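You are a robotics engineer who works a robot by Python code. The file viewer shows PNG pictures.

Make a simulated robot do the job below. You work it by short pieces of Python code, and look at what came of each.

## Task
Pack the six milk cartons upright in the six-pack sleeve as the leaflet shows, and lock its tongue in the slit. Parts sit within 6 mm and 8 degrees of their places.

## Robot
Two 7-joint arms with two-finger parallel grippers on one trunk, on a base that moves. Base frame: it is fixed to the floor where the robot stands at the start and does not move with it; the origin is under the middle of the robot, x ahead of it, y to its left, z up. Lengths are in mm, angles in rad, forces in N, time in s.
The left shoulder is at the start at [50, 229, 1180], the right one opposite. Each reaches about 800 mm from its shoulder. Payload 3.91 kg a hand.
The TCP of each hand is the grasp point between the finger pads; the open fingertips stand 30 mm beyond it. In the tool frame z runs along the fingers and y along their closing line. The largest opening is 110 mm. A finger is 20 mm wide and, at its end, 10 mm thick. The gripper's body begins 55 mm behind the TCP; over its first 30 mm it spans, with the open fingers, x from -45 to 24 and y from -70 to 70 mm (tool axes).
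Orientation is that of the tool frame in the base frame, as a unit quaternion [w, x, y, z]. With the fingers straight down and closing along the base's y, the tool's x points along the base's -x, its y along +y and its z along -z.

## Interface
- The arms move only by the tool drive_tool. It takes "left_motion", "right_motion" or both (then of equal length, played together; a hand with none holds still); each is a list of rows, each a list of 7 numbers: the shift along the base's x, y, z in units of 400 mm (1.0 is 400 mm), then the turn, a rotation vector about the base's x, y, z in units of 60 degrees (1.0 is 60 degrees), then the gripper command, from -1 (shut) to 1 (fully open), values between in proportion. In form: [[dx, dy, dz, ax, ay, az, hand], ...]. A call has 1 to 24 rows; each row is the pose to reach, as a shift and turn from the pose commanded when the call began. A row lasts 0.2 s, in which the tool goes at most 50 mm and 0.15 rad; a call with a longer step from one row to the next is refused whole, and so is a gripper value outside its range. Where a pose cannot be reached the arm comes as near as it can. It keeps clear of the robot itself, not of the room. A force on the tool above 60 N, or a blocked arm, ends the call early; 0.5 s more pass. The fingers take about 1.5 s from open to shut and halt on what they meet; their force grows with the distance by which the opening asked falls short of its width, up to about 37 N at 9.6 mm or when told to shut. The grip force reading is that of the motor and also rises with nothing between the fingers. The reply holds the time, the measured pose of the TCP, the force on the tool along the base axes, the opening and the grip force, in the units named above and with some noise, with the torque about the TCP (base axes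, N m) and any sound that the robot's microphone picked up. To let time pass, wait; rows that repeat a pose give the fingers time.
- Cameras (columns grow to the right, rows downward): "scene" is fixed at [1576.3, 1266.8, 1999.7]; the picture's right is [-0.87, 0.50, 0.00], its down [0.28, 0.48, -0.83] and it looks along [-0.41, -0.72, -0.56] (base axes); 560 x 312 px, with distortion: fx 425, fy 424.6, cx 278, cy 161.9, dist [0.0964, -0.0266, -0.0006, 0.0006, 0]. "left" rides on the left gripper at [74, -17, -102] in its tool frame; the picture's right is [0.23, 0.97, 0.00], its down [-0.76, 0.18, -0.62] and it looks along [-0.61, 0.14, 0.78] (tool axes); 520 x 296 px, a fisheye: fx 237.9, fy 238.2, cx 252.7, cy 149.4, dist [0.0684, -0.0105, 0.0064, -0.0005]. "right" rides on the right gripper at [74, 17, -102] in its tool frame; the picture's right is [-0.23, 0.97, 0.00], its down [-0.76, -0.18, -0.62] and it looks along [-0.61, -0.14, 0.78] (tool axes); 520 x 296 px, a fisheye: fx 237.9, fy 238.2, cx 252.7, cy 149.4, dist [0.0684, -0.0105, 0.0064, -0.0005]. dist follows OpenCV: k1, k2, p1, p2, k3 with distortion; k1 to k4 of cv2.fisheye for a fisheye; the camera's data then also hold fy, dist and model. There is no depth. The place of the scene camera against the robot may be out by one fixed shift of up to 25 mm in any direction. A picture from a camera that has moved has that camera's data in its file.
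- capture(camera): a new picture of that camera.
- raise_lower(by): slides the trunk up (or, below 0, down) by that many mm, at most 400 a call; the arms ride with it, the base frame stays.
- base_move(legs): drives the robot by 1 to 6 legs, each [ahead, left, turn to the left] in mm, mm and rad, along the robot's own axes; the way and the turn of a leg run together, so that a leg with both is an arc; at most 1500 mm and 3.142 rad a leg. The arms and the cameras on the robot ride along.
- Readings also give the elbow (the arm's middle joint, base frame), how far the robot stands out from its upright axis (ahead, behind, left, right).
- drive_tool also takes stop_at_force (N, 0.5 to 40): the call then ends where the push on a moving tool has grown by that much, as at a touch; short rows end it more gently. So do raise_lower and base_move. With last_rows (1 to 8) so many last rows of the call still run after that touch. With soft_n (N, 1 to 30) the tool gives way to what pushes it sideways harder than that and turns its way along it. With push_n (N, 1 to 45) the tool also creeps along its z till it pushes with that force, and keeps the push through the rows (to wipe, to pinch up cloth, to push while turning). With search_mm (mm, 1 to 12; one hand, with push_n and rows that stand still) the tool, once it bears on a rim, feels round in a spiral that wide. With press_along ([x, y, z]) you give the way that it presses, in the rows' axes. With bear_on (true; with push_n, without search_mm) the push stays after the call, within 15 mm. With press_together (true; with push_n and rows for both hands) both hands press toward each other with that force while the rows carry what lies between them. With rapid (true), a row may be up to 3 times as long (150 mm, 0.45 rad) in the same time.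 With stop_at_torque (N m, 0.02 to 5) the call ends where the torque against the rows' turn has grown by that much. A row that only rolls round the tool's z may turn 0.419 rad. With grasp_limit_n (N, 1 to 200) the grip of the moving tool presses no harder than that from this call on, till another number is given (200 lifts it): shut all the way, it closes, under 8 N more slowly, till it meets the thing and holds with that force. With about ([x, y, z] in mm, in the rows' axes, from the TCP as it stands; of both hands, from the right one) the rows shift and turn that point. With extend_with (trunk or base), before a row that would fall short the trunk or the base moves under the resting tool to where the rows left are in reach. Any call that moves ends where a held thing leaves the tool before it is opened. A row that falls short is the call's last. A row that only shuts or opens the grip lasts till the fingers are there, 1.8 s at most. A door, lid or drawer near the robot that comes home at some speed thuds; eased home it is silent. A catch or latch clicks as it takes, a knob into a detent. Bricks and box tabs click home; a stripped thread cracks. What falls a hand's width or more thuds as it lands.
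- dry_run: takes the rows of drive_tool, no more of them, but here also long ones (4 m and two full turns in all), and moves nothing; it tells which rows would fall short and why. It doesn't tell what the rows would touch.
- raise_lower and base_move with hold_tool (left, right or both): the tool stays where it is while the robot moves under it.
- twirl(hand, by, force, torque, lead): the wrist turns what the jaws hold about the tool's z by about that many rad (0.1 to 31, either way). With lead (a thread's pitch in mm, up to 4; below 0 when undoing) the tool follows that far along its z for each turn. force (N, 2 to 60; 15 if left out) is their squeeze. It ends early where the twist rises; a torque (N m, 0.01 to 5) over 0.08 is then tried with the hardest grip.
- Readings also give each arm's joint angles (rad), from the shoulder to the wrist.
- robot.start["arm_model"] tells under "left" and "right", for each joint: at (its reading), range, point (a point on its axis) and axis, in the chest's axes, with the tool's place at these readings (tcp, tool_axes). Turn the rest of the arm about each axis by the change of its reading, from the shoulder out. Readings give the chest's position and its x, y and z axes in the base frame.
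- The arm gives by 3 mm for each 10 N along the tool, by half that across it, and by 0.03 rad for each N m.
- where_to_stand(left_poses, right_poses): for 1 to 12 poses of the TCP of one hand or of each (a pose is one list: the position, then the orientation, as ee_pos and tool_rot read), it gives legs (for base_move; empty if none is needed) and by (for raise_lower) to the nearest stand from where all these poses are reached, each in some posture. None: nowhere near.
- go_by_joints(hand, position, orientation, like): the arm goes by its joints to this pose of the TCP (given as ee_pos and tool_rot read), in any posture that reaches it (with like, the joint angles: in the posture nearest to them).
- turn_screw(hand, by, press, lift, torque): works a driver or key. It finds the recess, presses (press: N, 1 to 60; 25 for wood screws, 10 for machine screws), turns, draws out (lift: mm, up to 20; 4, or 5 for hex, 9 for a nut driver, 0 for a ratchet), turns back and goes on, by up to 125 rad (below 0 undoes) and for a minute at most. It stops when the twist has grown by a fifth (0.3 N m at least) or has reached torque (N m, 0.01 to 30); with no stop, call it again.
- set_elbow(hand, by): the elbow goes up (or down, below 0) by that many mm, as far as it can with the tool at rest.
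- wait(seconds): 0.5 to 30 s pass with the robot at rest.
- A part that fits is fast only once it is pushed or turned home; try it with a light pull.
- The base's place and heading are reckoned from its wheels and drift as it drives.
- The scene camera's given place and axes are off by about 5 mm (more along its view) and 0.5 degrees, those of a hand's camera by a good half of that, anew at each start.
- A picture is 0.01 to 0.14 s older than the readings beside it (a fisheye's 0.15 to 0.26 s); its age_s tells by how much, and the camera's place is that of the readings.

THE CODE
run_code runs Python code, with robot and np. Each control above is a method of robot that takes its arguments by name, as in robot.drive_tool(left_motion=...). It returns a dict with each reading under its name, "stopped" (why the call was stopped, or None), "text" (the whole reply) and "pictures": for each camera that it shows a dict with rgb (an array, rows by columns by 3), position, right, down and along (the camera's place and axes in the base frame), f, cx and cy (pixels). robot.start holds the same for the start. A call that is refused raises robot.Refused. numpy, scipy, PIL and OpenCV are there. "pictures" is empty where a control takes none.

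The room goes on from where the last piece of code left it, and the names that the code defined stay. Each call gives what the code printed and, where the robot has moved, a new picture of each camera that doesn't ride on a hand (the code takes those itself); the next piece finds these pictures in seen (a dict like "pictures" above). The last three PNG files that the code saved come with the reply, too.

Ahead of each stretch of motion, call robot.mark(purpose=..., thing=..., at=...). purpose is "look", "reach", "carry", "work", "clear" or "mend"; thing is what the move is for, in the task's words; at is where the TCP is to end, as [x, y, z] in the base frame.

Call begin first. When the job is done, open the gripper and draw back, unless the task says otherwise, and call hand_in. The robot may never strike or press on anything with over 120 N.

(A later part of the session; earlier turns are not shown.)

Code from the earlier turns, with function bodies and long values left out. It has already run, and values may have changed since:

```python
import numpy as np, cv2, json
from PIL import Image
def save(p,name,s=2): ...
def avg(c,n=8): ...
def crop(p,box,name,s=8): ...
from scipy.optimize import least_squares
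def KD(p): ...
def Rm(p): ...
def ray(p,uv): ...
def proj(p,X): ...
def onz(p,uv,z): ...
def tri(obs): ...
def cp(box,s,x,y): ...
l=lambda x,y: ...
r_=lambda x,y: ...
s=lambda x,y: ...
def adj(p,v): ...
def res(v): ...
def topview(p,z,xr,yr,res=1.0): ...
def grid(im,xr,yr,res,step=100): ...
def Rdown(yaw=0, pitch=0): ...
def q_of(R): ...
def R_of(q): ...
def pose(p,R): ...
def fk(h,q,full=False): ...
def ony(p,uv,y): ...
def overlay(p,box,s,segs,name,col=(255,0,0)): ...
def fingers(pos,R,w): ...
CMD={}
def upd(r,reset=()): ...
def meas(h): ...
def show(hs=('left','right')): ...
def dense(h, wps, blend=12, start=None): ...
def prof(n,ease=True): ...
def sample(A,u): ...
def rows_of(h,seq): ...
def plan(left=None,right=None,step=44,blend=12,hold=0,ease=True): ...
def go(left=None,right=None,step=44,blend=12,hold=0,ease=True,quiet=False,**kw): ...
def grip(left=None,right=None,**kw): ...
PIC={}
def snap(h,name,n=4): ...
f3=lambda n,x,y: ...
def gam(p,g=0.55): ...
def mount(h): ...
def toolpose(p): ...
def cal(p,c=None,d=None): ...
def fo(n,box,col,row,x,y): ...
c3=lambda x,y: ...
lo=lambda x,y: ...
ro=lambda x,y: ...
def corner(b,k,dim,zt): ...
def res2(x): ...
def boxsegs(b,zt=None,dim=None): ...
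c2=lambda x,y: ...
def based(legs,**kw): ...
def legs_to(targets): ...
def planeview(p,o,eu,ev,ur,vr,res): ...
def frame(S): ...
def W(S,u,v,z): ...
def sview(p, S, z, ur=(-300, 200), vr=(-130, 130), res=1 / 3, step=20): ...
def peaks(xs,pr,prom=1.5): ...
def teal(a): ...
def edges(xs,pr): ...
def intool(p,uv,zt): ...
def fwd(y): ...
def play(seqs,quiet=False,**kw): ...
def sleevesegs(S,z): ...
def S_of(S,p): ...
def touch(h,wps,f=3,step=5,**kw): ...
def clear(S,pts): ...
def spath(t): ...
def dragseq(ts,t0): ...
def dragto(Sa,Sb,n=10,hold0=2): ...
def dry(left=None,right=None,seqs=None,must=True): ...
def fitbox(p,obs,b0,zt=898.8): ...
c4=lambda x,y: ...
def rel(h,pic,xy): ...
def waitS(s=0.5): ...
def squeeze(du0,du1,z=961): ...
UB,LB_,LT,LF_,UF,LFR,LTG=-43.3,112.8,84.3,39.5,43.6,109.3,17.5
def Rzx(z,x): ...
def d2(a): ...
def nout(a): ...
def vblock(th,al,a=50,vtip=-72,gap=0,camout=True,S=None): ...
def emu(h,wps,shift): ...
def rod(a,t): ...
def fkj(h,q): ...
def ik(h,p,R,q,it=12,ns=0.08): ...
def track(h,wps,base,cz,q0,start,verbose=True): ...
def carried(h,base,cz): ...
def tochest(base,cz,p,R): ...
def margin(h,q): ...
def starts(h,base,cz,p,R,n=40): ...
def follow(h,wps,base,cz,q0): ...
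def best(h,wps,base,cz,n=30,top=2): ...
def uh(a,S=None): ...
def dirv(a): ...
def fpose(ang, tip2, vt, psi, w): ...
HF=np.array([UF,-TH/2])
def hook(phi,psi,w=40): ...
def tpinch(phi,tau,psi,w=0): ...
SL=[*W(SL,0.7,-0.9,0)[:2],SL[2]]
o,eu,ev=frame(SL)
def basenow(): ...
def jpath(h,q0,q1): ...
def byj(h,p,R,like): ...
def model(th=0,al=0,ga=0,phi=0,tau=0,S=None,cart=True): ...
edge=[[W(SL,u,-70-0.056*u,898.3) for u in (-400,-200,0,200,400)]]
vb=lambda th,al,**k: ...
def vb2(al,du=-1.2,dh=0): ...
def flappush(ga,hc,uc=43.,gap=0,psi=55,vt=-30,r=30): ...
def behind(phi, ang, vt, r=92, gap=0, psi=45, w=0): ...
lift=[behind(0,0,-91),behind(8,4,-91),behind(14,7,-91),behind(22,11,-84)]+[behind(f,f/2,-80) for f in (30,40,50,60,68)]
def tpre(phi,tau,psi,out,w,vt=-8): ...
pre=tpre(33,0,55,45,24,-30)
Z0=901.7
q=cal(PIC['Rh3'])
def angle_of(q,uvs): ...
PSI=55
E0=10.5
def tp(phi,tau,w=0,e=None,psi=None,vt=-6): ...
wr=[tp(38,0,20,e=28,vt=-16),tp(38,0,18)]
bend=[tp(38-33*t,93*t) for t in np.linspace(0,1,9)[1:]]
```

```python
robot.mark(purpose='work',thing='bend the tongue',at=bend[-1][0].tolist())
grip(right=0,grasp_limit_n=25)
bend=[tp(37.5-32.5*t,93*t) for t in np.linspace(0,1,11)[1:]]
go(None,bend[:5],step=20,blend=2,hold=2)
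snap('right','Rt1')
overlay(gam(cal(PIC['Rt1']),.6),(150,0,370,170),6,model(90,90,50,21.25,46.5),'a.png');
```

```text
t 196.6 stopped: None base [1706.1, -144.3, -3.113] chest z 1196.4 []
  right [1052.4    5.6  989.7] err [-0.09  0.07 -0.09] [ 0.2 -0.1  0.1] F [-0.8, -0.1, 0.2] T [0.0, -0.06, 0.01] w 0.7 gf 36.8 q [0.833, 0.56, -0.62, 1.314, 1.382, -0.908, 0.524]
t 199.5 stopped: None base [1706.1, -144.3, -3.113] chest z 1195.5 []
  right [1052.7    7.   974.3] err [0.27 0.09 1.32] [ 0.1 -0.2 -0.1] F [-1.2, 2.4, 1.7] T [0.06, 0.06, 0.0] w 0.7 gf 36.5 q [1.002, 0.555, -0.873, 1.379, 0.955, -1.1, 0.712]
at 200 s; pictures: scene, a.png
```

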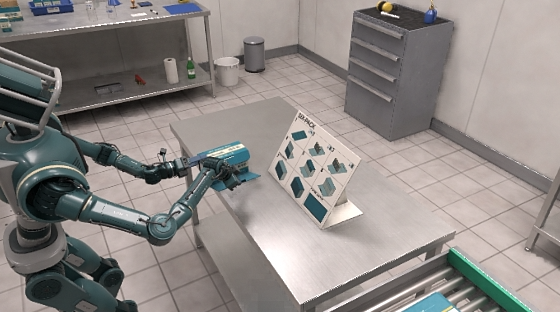

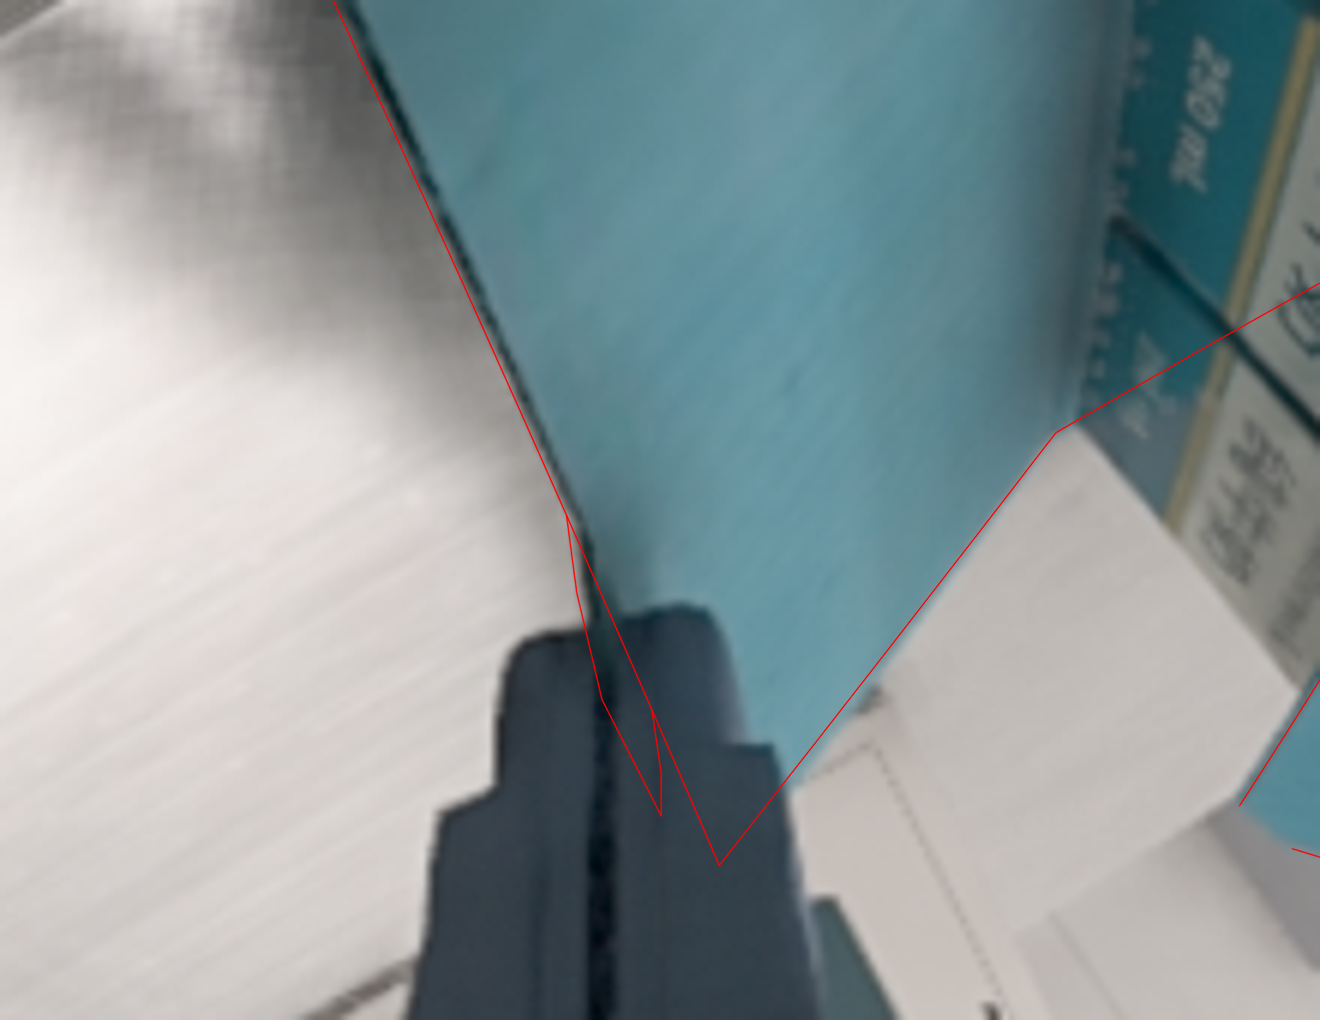

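```python
bend2=[(p+0.8*eu,R,w) for p,R,w in bend[5:]]
go(None,bend2,step=18,blend=2,hold=2); show(('left',))
snap('right','Rt2')
overlay(gam(cal(PIC['Rt2']),.6),(150,0,420,170),5,model(90,90,50,5,93),'a.png');
```

```text
t 202.6 stopped: None base [1706.1, -144.3, -3.113] chest z 1195.5 []
  right [1053.4   -4.   945.6] err [ 0.55 -0.57  0.44] [ 0.2 -0.  -0.1] F [-0.1, -1.6, 0.6] T [-0.06, 0.05, 0.02] w 0.7 gf 37.2 q [1.107, 0.414, -1.121, 1.321, 0.576, -1.34, 0.761]
t 202.6 stopped: None base [1706.1, -144.3, -3.113] chest z 1195.5 []
  left [1140.4 -174.9  994.8] err [-0.37  0.44  0.33] [ 0.3 -0.2  0. ] F [1.1, 0.5, 1.3] T [0.02, 0.03, -0.01] w 72.4 gf 0.3 q [0.747, 0.257, -1.243, 1.667, -0.744, -1.237, -0.899]
at 203 s; pictures: scene, a.png
```

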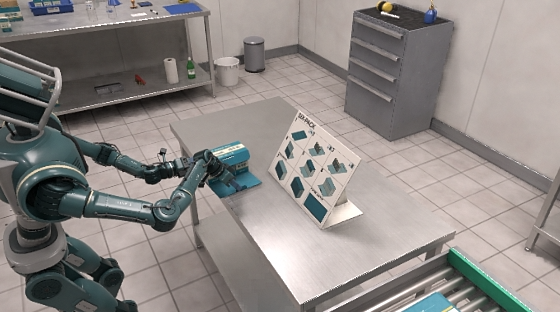

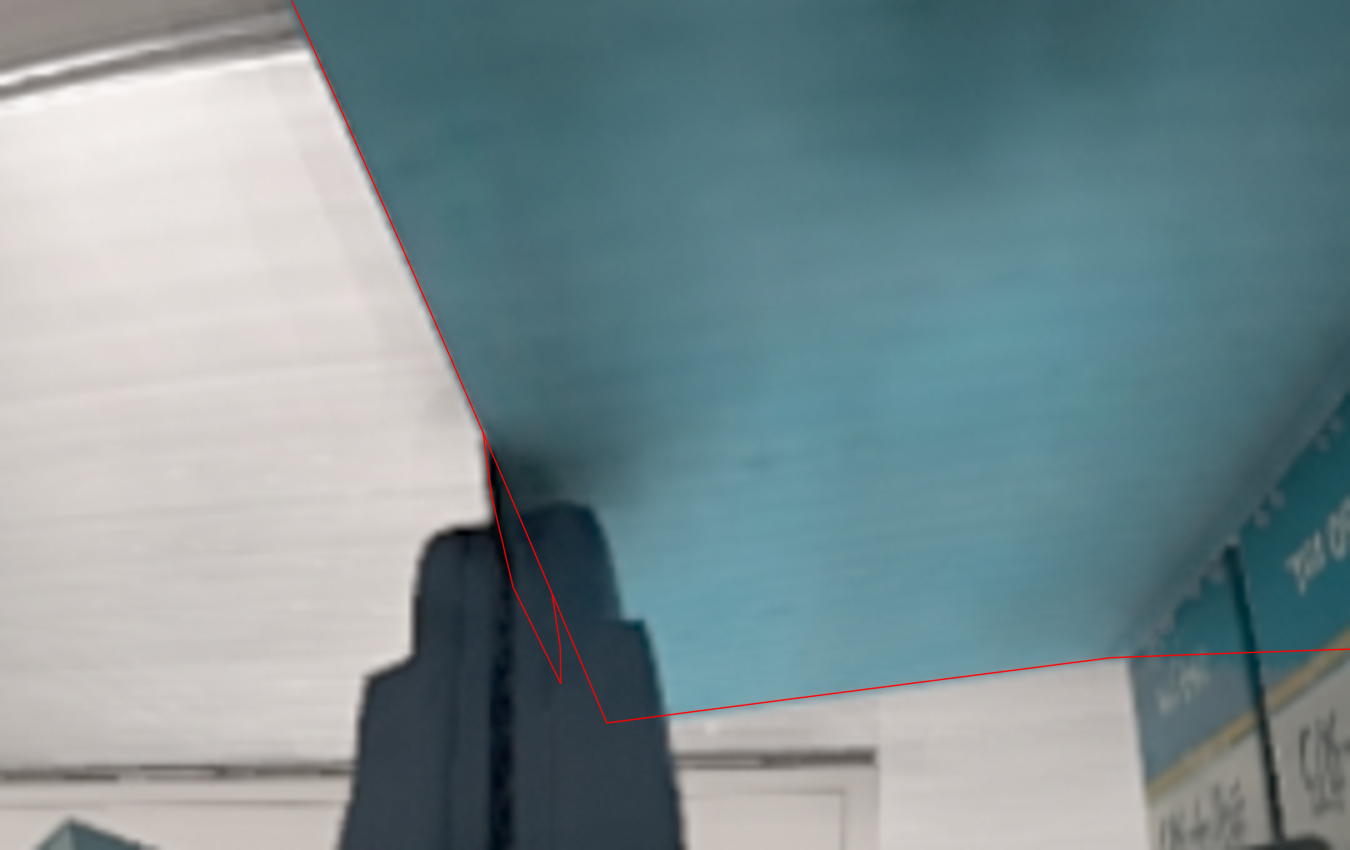

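```python
def bycorner(c2,ang,w,psi=None,vt=-6):
    psi=PSI if psi is None else psi
    return fpose(ang,np.array(c2)+10*np.cos(np.radians(psi))*dirv(ang)+w/2*dirv(ang+90),vt,psi,w)
K0=HF+LFR*dirv(1.0)+[0.8,0]
a=tp(1.0,96); go(None,[(a[0]+0.6*eu,a[1],0)],step=5,hold=1)
c0=K0+4.8*dirv(97)+0.4*dirv(7)
seq=[bycorner(c0+[-d,0],ang,w) for d,ang,w in [(0.7,97,3.6),(0.9,95,7),(1.1,92,10.4),(1.2,89,13.8),(1.2,86,17.2),(1.2,85,20.6),(1.2,85,20.6),(1.2,85,20.6),(1.2,85,20.6)]]
dry(seqs={'right':seq}); play({'right':seq})
snap('right','Rt3')
a=overlay(gam(cal(PIC['Rt3']),.6),(205,65,315,150),7,[],None); b=overlay(gam(cal(PIC['Rt3']),.6),(205,65,315,150),7,model(90,90,50,1,110,cart=False),None)
Image.fromarray(np.hstack([a,b])).save('a.png')
```

```text
t 203.4 stopped: None base [1706.1, -144.3, -3.113] chest z 1195.3 []
  right [1053.2   -2.5  938.6] err [0.38 0.12 0.98] [-0.1 -0.  -0.2] F [-0.5, 0.6, 0.6] T [-0.01, 0.06, 0.02] w 0.7 gf 37.3 q [1.103, 0.426, -1.134, 1.318, 0.593, -1.306, 0.773]
dry: every row is in reach
t 205.3 stopped: None base [1706.1, -144.3, -3.113] chest z 1195.3 []
  right [1053.6   -6.1  938.4] err [ 0.59  1.05 -0.31] [ 0.1 -0.1 -0.2] F [-1.3, 2.6, 0.8] T [0.07, 0.03, 0.02] w 21.0 gf 1.1 q [1.047, 0.468, -1.037, 1.342, 0.705, -1.199, 0.775]
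at 205 s; pictures: scene, a.png
```

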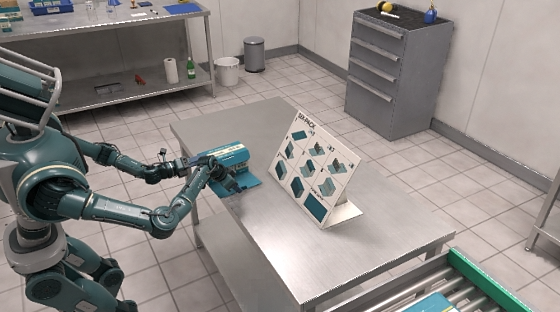

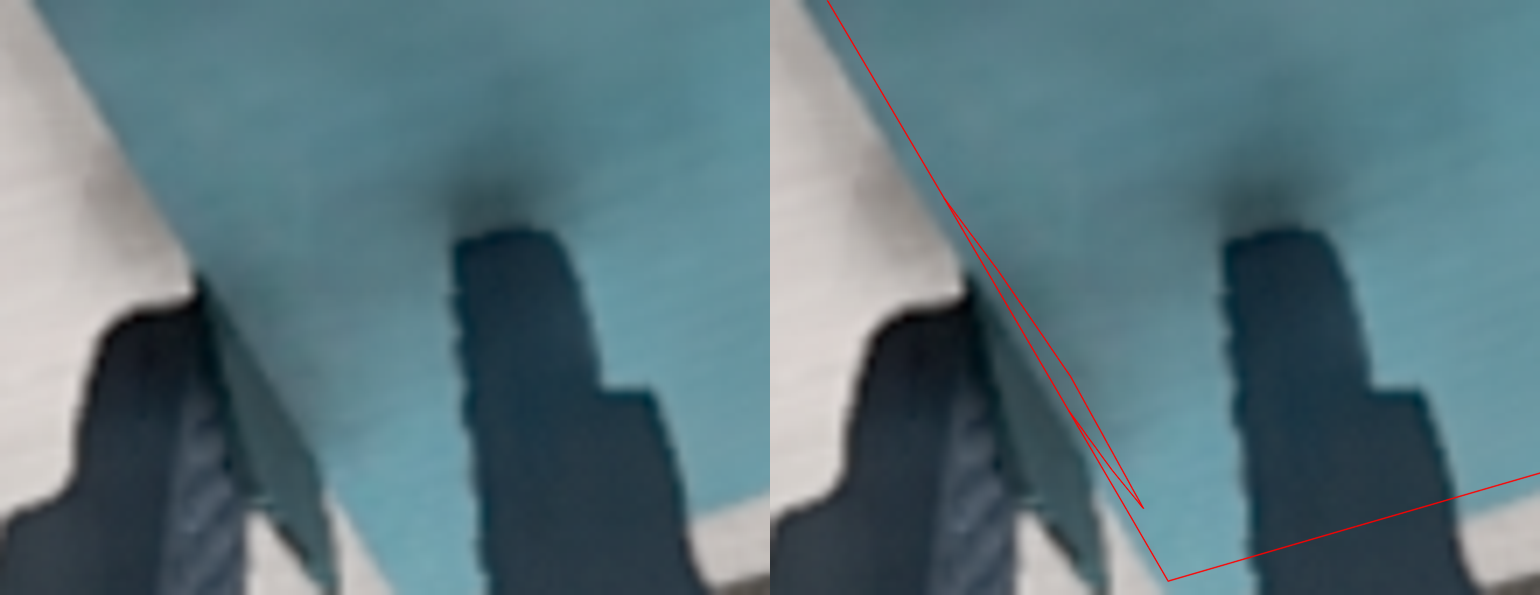

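```python
def tpt(phi,tau,r,v_,du=0,dz=0): 
    a=HF+LFR*dirv(phi)+r*dirv(phi+tau); return W(SL,a[0]+du,v_,Z0+a[1]+dz)
def fitT(q,obs,x0):
    # obs: (r, v, uv); r<0 marks the panel's end edge with v free
    def f(x):
        return np.r_[np.concatenate([proj(q,tpt(x[0],x[1],r,v_+x[4],x[2],x[3]))[0]-np.array(uv) for r,v_,uv in obs])/.5,x[2:5]/1.2]
    s_=least_squares(f,np.r_[x0,0,0,0]); print('phi %.1f tau %.1f'%tuple(s_.x[:2]),'off',s_.x[2:],'res',s_.fun[:-3].round(1)); return s_.x
c7=lambda x,y:cp((205,65),7,x,y)
q=cal(PIC['Rt3'])
fitT(q,[(0,-25,c7(195,268)),(17.5,-18,c7(243,497)),(17.5,18,c7(335,595)),(0,25,c7(316,463))],[3,90])
pt,Rt=q['tool']; print('outer corner',S_of(SL,pt+Rt@[10,-10.5,30])-[0,0,Z0],'inner',S_of(SL,pt+Rt@[10,10.5,30])-[0,0,Z0])
crop(gam(PIC['Rt3'],.5),(215,90,275,165),'a.png',14)
```

```text
phi 4.9 tau 82.1 off [-0.2  -0.02 -0.16] res [ 0.1  0.4  0.8 -2.6 -1.4  1.4  0.2  1.5]
outer corner [153.49 -14.75   5.77] inner [132.57 -14.68   7.59]
at 205 s; pictures: a.png
```

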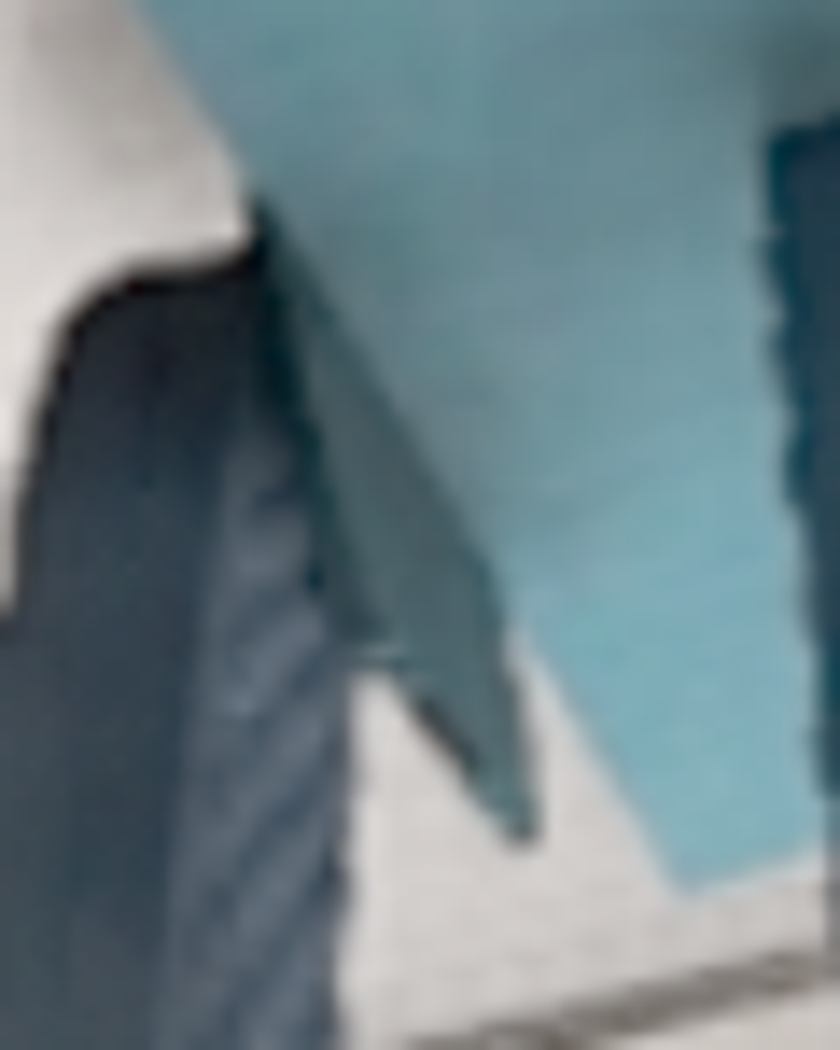

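```python
def byinner(c2,ang,w): return bycorner(np.array(c2)-w*dirv(ang+90),ang,w)
wr=[byinner(HF+86*dirv(f)+0.8*dirv(f+90),85,30) for f in (7,15,23,31,39)]+[byinner((109,78),85,32)]
dry(None,wr)
robot.mark(purpose='work',thing='tongue, let it spring back',at=wr[-1][0].tolist())
go(None,wr,step=14,blend=3,hold=3)
snap('right','Rt4')
a=overlay(gam(cal(PIC['Rt4']),.55),(205,40,315,140),8,[],None); b=overlay(gam(cal(PIC['Rt4']),.55),(205,40,315,140),8,model(90,90,50,36,60,cart=False),None)
Image.fromarray(np.hstack([a,b])).save('a.png')
```

```text
dry: every row is in reach
t 207.8 stopped: None base [1706.1, -144.3, -3.113] chest z 1196.5 []
  right [1054.3  -24.  1008.3] err [ 0.59  0.23 -0.2 ] [ 0.1  0.  -0.2] F [-0.4, 0.4, 0.4] T [-0.03, 0.01, -0.01] w 32.0 gf 0.1 q [1.161, 0.44, -1.016, 1.384, 0.756, -1.344, 0.792]
at 208 s; pictures: scene, a.png
```

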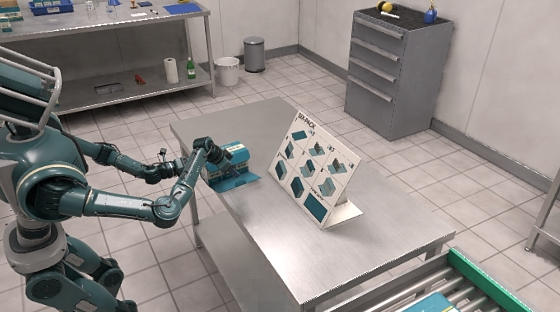

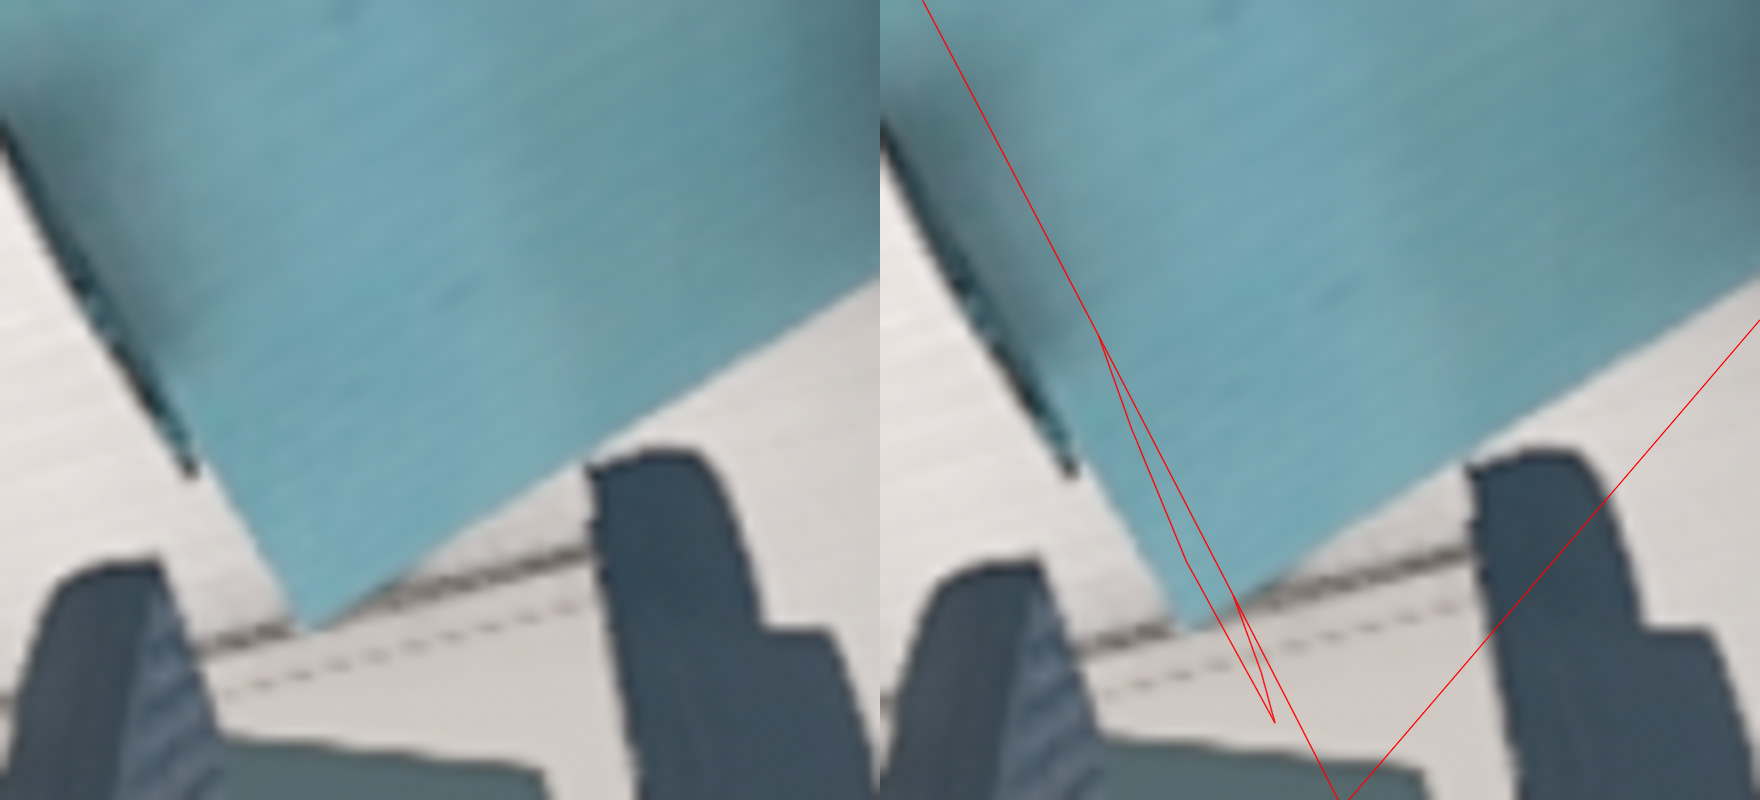

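```python
import inspect
q=cal(PIC['Rt4'])
box=(205,40,325,150)
obs=[(0,96,cp((205,40),8,307,636)),(17.5,18,cp((205,40),8,192,478)),(17.5,-18,cp((205,40),8,75,290))]
def fitT2(q,obs,x0):
    return fitT(q,obs,x0)
x=fitT(q,obs,[25,65])
p=snap('right','Rt5',6); q=cal(p)
im=overlay(gam(q,0.8),(140,0,360,190),5,model(90,90,50,x[0],x[1]),'a.png')
im=overlay(gam(q,0.8),(140,0,360,190),5,[],'b.png')
Image.fromarray(np.clip(p['rgb'],0,255).astype(np.uint8)).resize((1040,592),Image.BICUBIC).save('c.png')
show()
```

```text
phi 17.6 tau 83.3 off [-0.16 -0.05  0.11] res [-0.2 -0.3  0.4  0.6 -0.2 -0.3]
t 207.8 stopped: None base [1706.1, -144.3, -3.113] chest z 1196.5 []
  left [1140.3 -174.9  994.7] err [-0.47  0.44  0.23] [ 0.3 -0.2  0. ] F [0.1, -0.4, 0.5] T [0.09, 0.02, -0.03] w 72.5 gf 0.2 q [0.745, 0.257, -1.244, 1.663, -0.747, -1.236, -0.895]
  right [1054.3  -24.  1008.3] err [ 0.59  0.23 -0.2 ] [ 0.1  0.  -0.2] F [-0.4, 0.4, 0.4] T [-0.03, 0.01, -0.01] w 32.0 gf 0.1 q [1.161, 0.44, -1.016, 1.384, 0.756, -1.344, 0.792]
at 208 s; pictures: a.png, b.png, c.png
```

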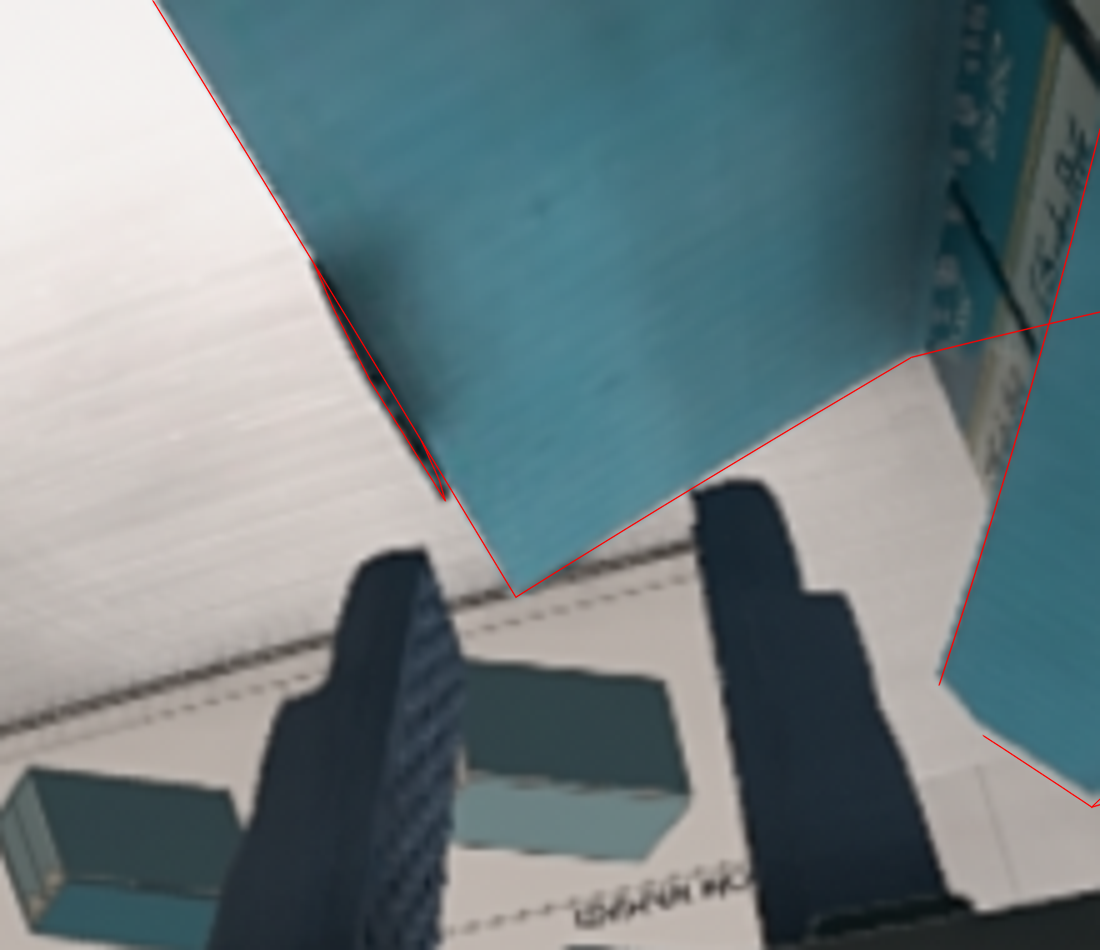

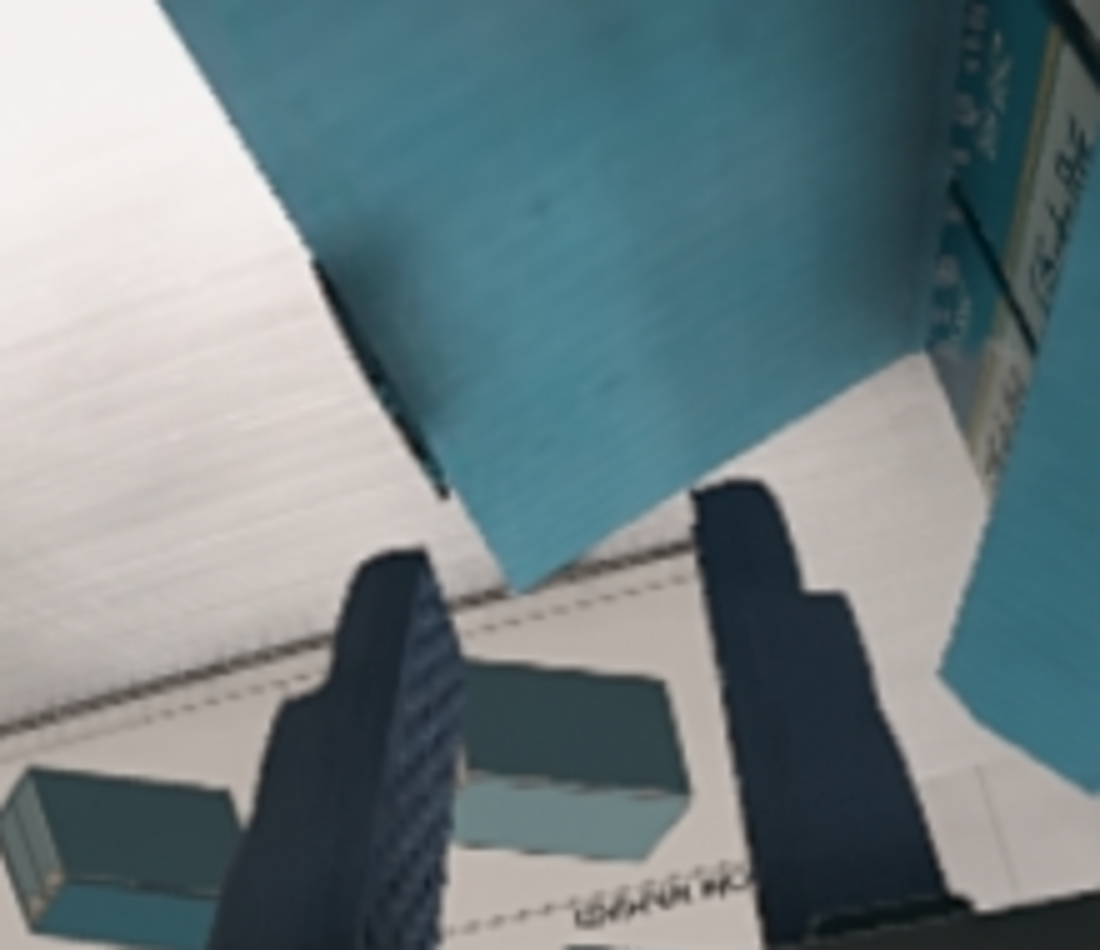

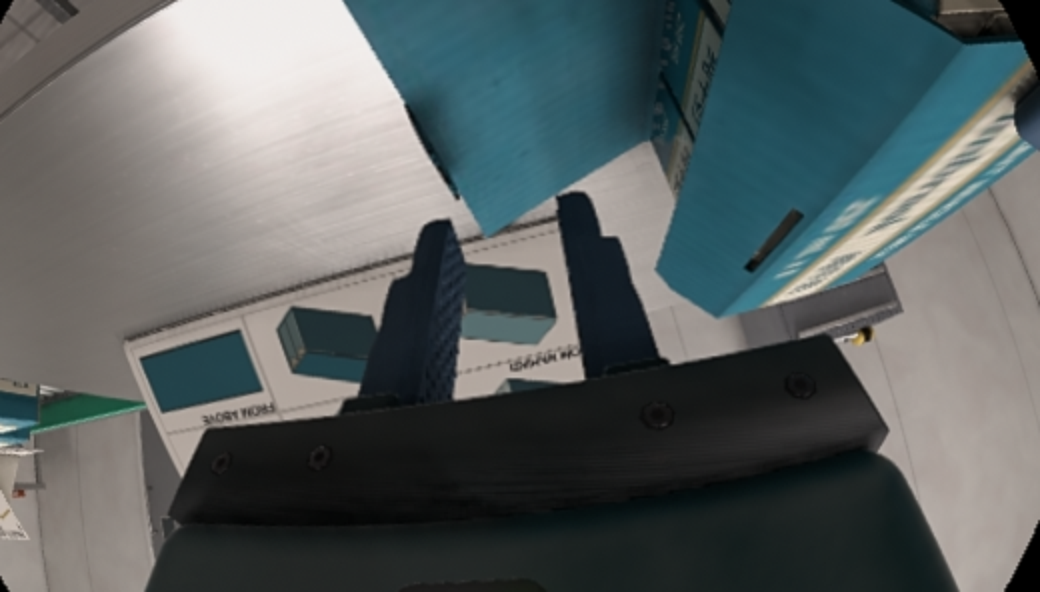

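```python
q=cal(PIC['Rt5'])
print('cam in sleeve',S_of(SL,q['position']), q['position'][2]-Z0)
im=overlay(gam(q,0.55),(190,40,260,130),12,model(90,90,50,x[0],x[1]),'a.png')
im=overlay(gam(q,0.55),(190,40,260,130),12,[],'b.png')
p=snap('left','Lt5',4); ql=cal(p)
overlay(gam(ql,0.8),(0,0,520,296),2,model(90,90,50,x[0],x[1]),'c.png')
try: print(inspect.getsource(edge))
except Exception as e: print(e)
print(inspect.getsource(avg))
```

```text
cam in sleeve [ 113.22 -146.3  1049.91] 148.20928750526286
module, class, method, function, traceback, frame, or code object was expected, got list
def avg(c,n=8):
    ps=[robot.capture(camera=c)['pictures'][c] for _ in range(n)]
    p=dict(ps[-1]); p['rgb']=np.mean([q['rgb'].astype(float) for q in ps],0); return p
at 208 s; pictures: a.png, b.png, c.png
```

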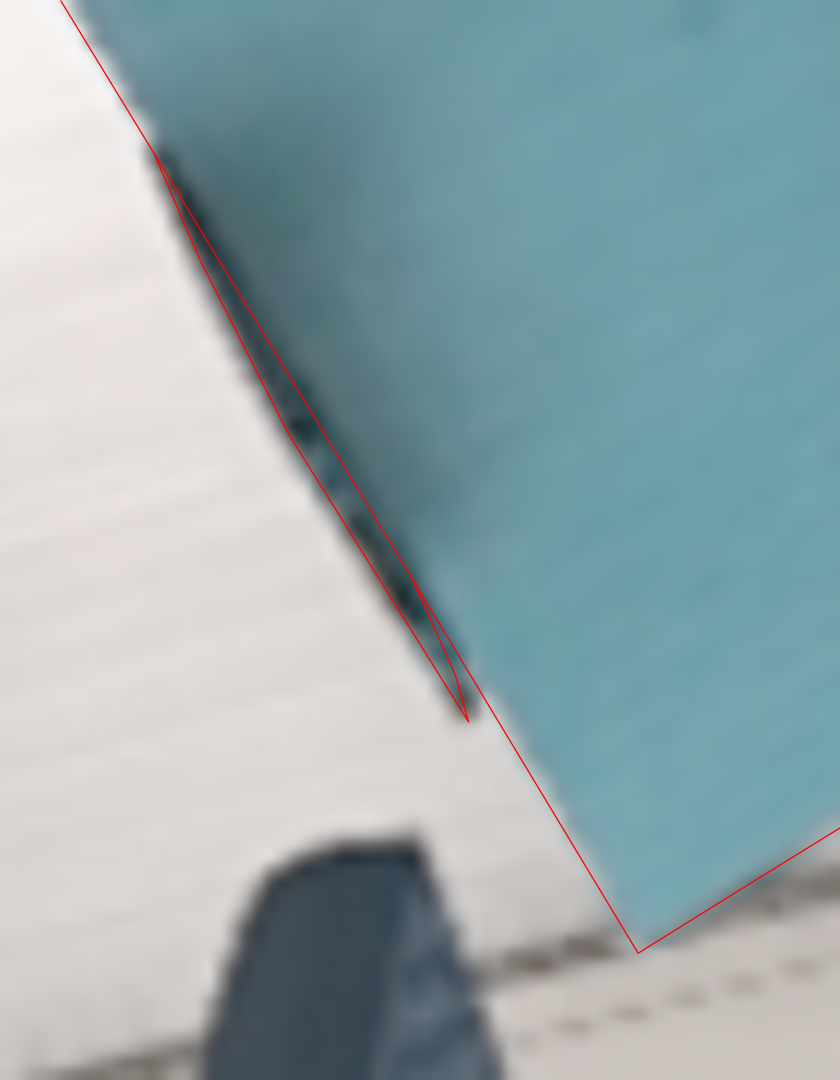

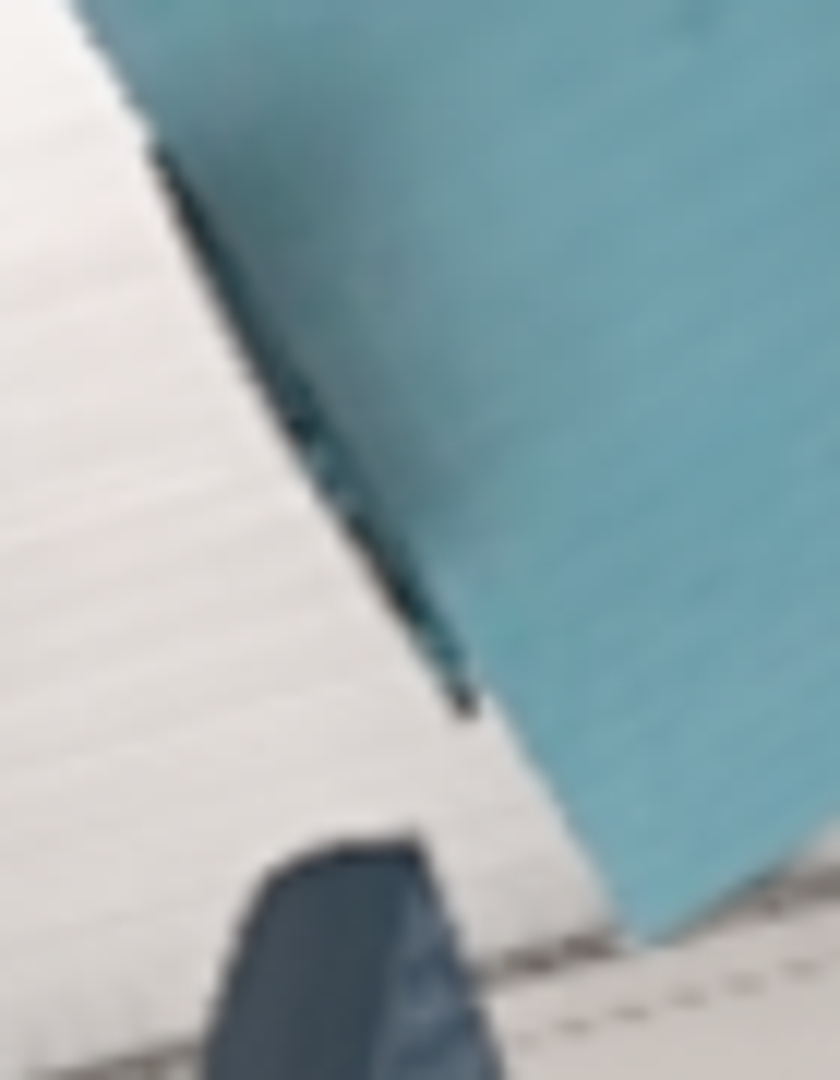

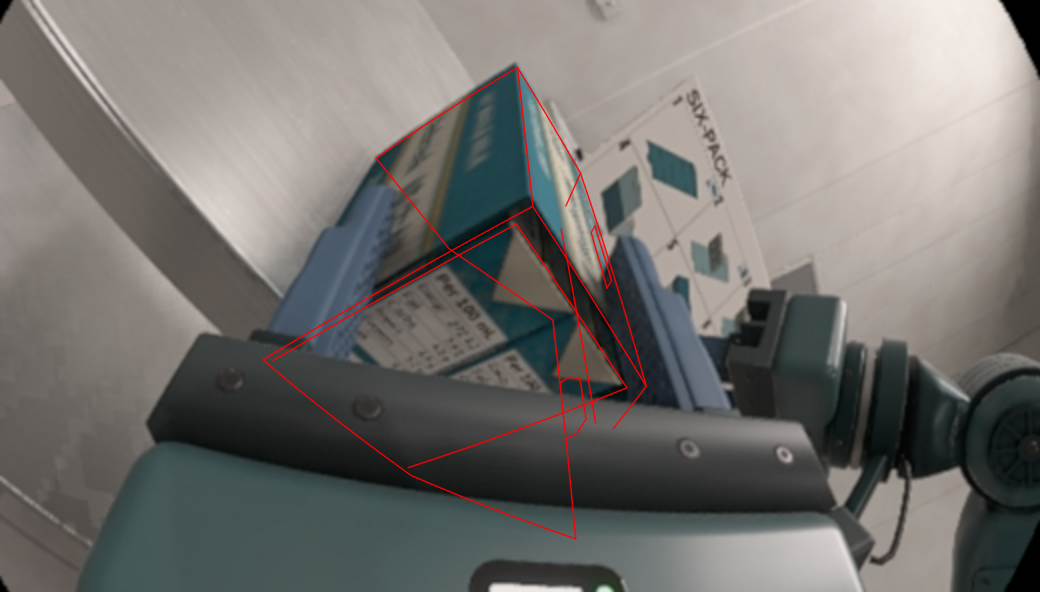

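```python
def gpts(p,R,w):
    P=[]
    for s in (-1,1):
        for z,t in ((30,10),(8,10),(8,17),(-55,22)):
            for xx in (-10,10):
                for y in (w/2,w/2+t): P.append([xx,s*y,z])
    B=[[xx,y,z] for xx in (-45,24) for y in (-70,70) for z in (-55,-85)]
    C=[[74+a,17+b,-102+c] for a in (-18,18) for b in (-22,22) for c in (-18,18)]
    f=lambda A:np.array([S_of(SL,p+R@np.array(a,float)) for a in A])-[0,0,Z0]
    return f(P),f(B),f(C)
def under(phi,ang,w,d=12,gap=0,vt=-6):
    Q1=HF+LFR*dirv(phi); a=min(phi,ang) if phi<ang else phi
    c=Q1-d*dirv(max(phi,ang))+(0.8+gap)*dirv(max(phi,ang)-90)
    return bycorner(c,ang,w,vt=vt)
wps=[bycorner((160,62),65,38),bycorner((164,36),42,38),bycorner((152,24),35,38),under(17.6,35,38,gap=4)]
wps2=[under(f,a,w) for f,a,w in ((20,34,38),(28,30,38),(36,24,36),(45,16,34),(55,8,32))]
for t in wps+wps2:
    P,B,C=gpts(*t); print(np.round(t[0]),'fing min h %.1f body min h %.1f min u %.1f cam'%(P[:,2].min(),B[:,2].min(),B[:,0].min()),C.mean(0).round(0))
print(type(CMD['right'][1]))
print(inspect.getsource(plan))
dry(right=wps+wps2,must=False)
```

```text
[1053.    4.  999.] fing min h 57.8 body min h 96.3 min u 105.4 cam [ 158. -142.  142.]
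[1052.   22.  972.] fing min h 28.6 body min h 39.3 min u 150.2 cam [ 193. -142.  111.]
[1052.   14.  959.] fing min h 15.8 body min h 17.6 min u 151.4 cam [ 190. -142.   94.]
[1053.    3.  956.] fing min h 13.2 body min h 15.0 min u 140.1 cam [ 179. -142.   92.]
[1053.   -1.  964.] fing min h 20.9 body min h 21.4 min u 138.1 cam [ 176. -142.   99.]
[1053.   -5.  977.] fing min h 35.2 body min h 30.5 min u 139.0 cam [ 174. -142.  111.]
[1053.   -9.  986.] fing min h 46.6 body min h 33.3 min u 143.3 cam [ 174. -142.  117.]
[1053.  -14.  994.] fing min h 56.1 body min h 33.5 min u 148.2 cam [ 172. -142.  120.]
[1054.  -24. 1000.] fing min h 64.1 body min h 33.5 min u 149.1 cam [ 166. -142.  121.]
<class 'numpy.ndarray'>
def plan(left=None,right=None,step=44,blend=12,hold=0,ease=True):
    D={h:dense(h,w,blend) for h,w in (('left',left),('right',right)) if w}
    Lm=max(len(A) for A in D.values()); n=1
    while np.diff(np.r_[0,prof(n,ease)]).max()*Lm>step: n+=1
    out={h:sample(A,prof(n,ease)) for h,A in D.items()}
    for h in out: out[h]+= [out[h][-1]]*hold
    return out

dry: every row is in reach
at 208 s; pictures: scene
```

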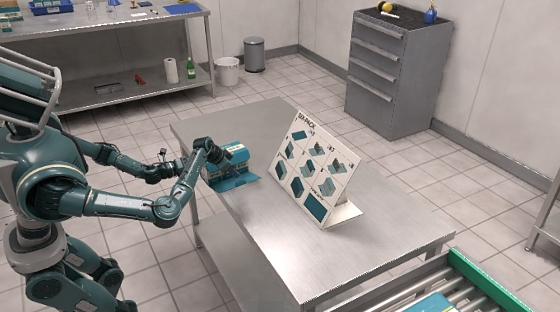

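```python
robot.mark(purpose='reach',thing='tongue panel of the sleeve',at=[float(a) for a in wps[-1][0]])
go(right=wps,step=16,blend=8)
robot.mark(purpose='work',thing='tongue panel of the sleeve',at=[float(a) for a in wps2[-1][0]])
go(right=wps2,step=14,blend=4,hold=2)
p=snap('right','Rt6',6); q=cal(p)
overlay(gam(q,0.7),(180,30,360,180),6,model(90,90,50,55,84),'a.png')
overlay(gam(q,0.7),(180,30,360,180),6,[],'b.png')
Image.fromarray(np.clip(p['rgb'],0,255).astype(np.uint8)).resize((1040,592),Image.BICUBIC).save('c.png')
```

```text
t 212.5 stopped: None base [1706.1, -144.3, -3.113] chest z 1196.5 []
  right [1052.4    1.6  956.9] err [-0.2  -1.2   0.82] [-0.1 -0.2 -0.2] F [-0.2, -0.3, -0.1] T [-0.01, 0.0, -0.02] w 37.0 gf 0.1 q [0.764, 0.522, -0.586, 1.257, 1.438, -0.85, 0.422]
t 216.0 stopped: None base [1706.1, -144.3, -3.113] chest z 1195.8 []
  right [1053.5  -24.8 1000.7] err [-0.2  -0.84  0.49] [ 0.3 -0.  -0.1] F [-0.6, 0.4, 0.2] T [0.03, -0.01, -0.01] w 33.1 gf 0.4 q [0.682, 0.405, -0.396, 1.216, 1.78, -0.817, 0.298]
at 216 s; pictures: scene, a.png, b.png, c.png
```

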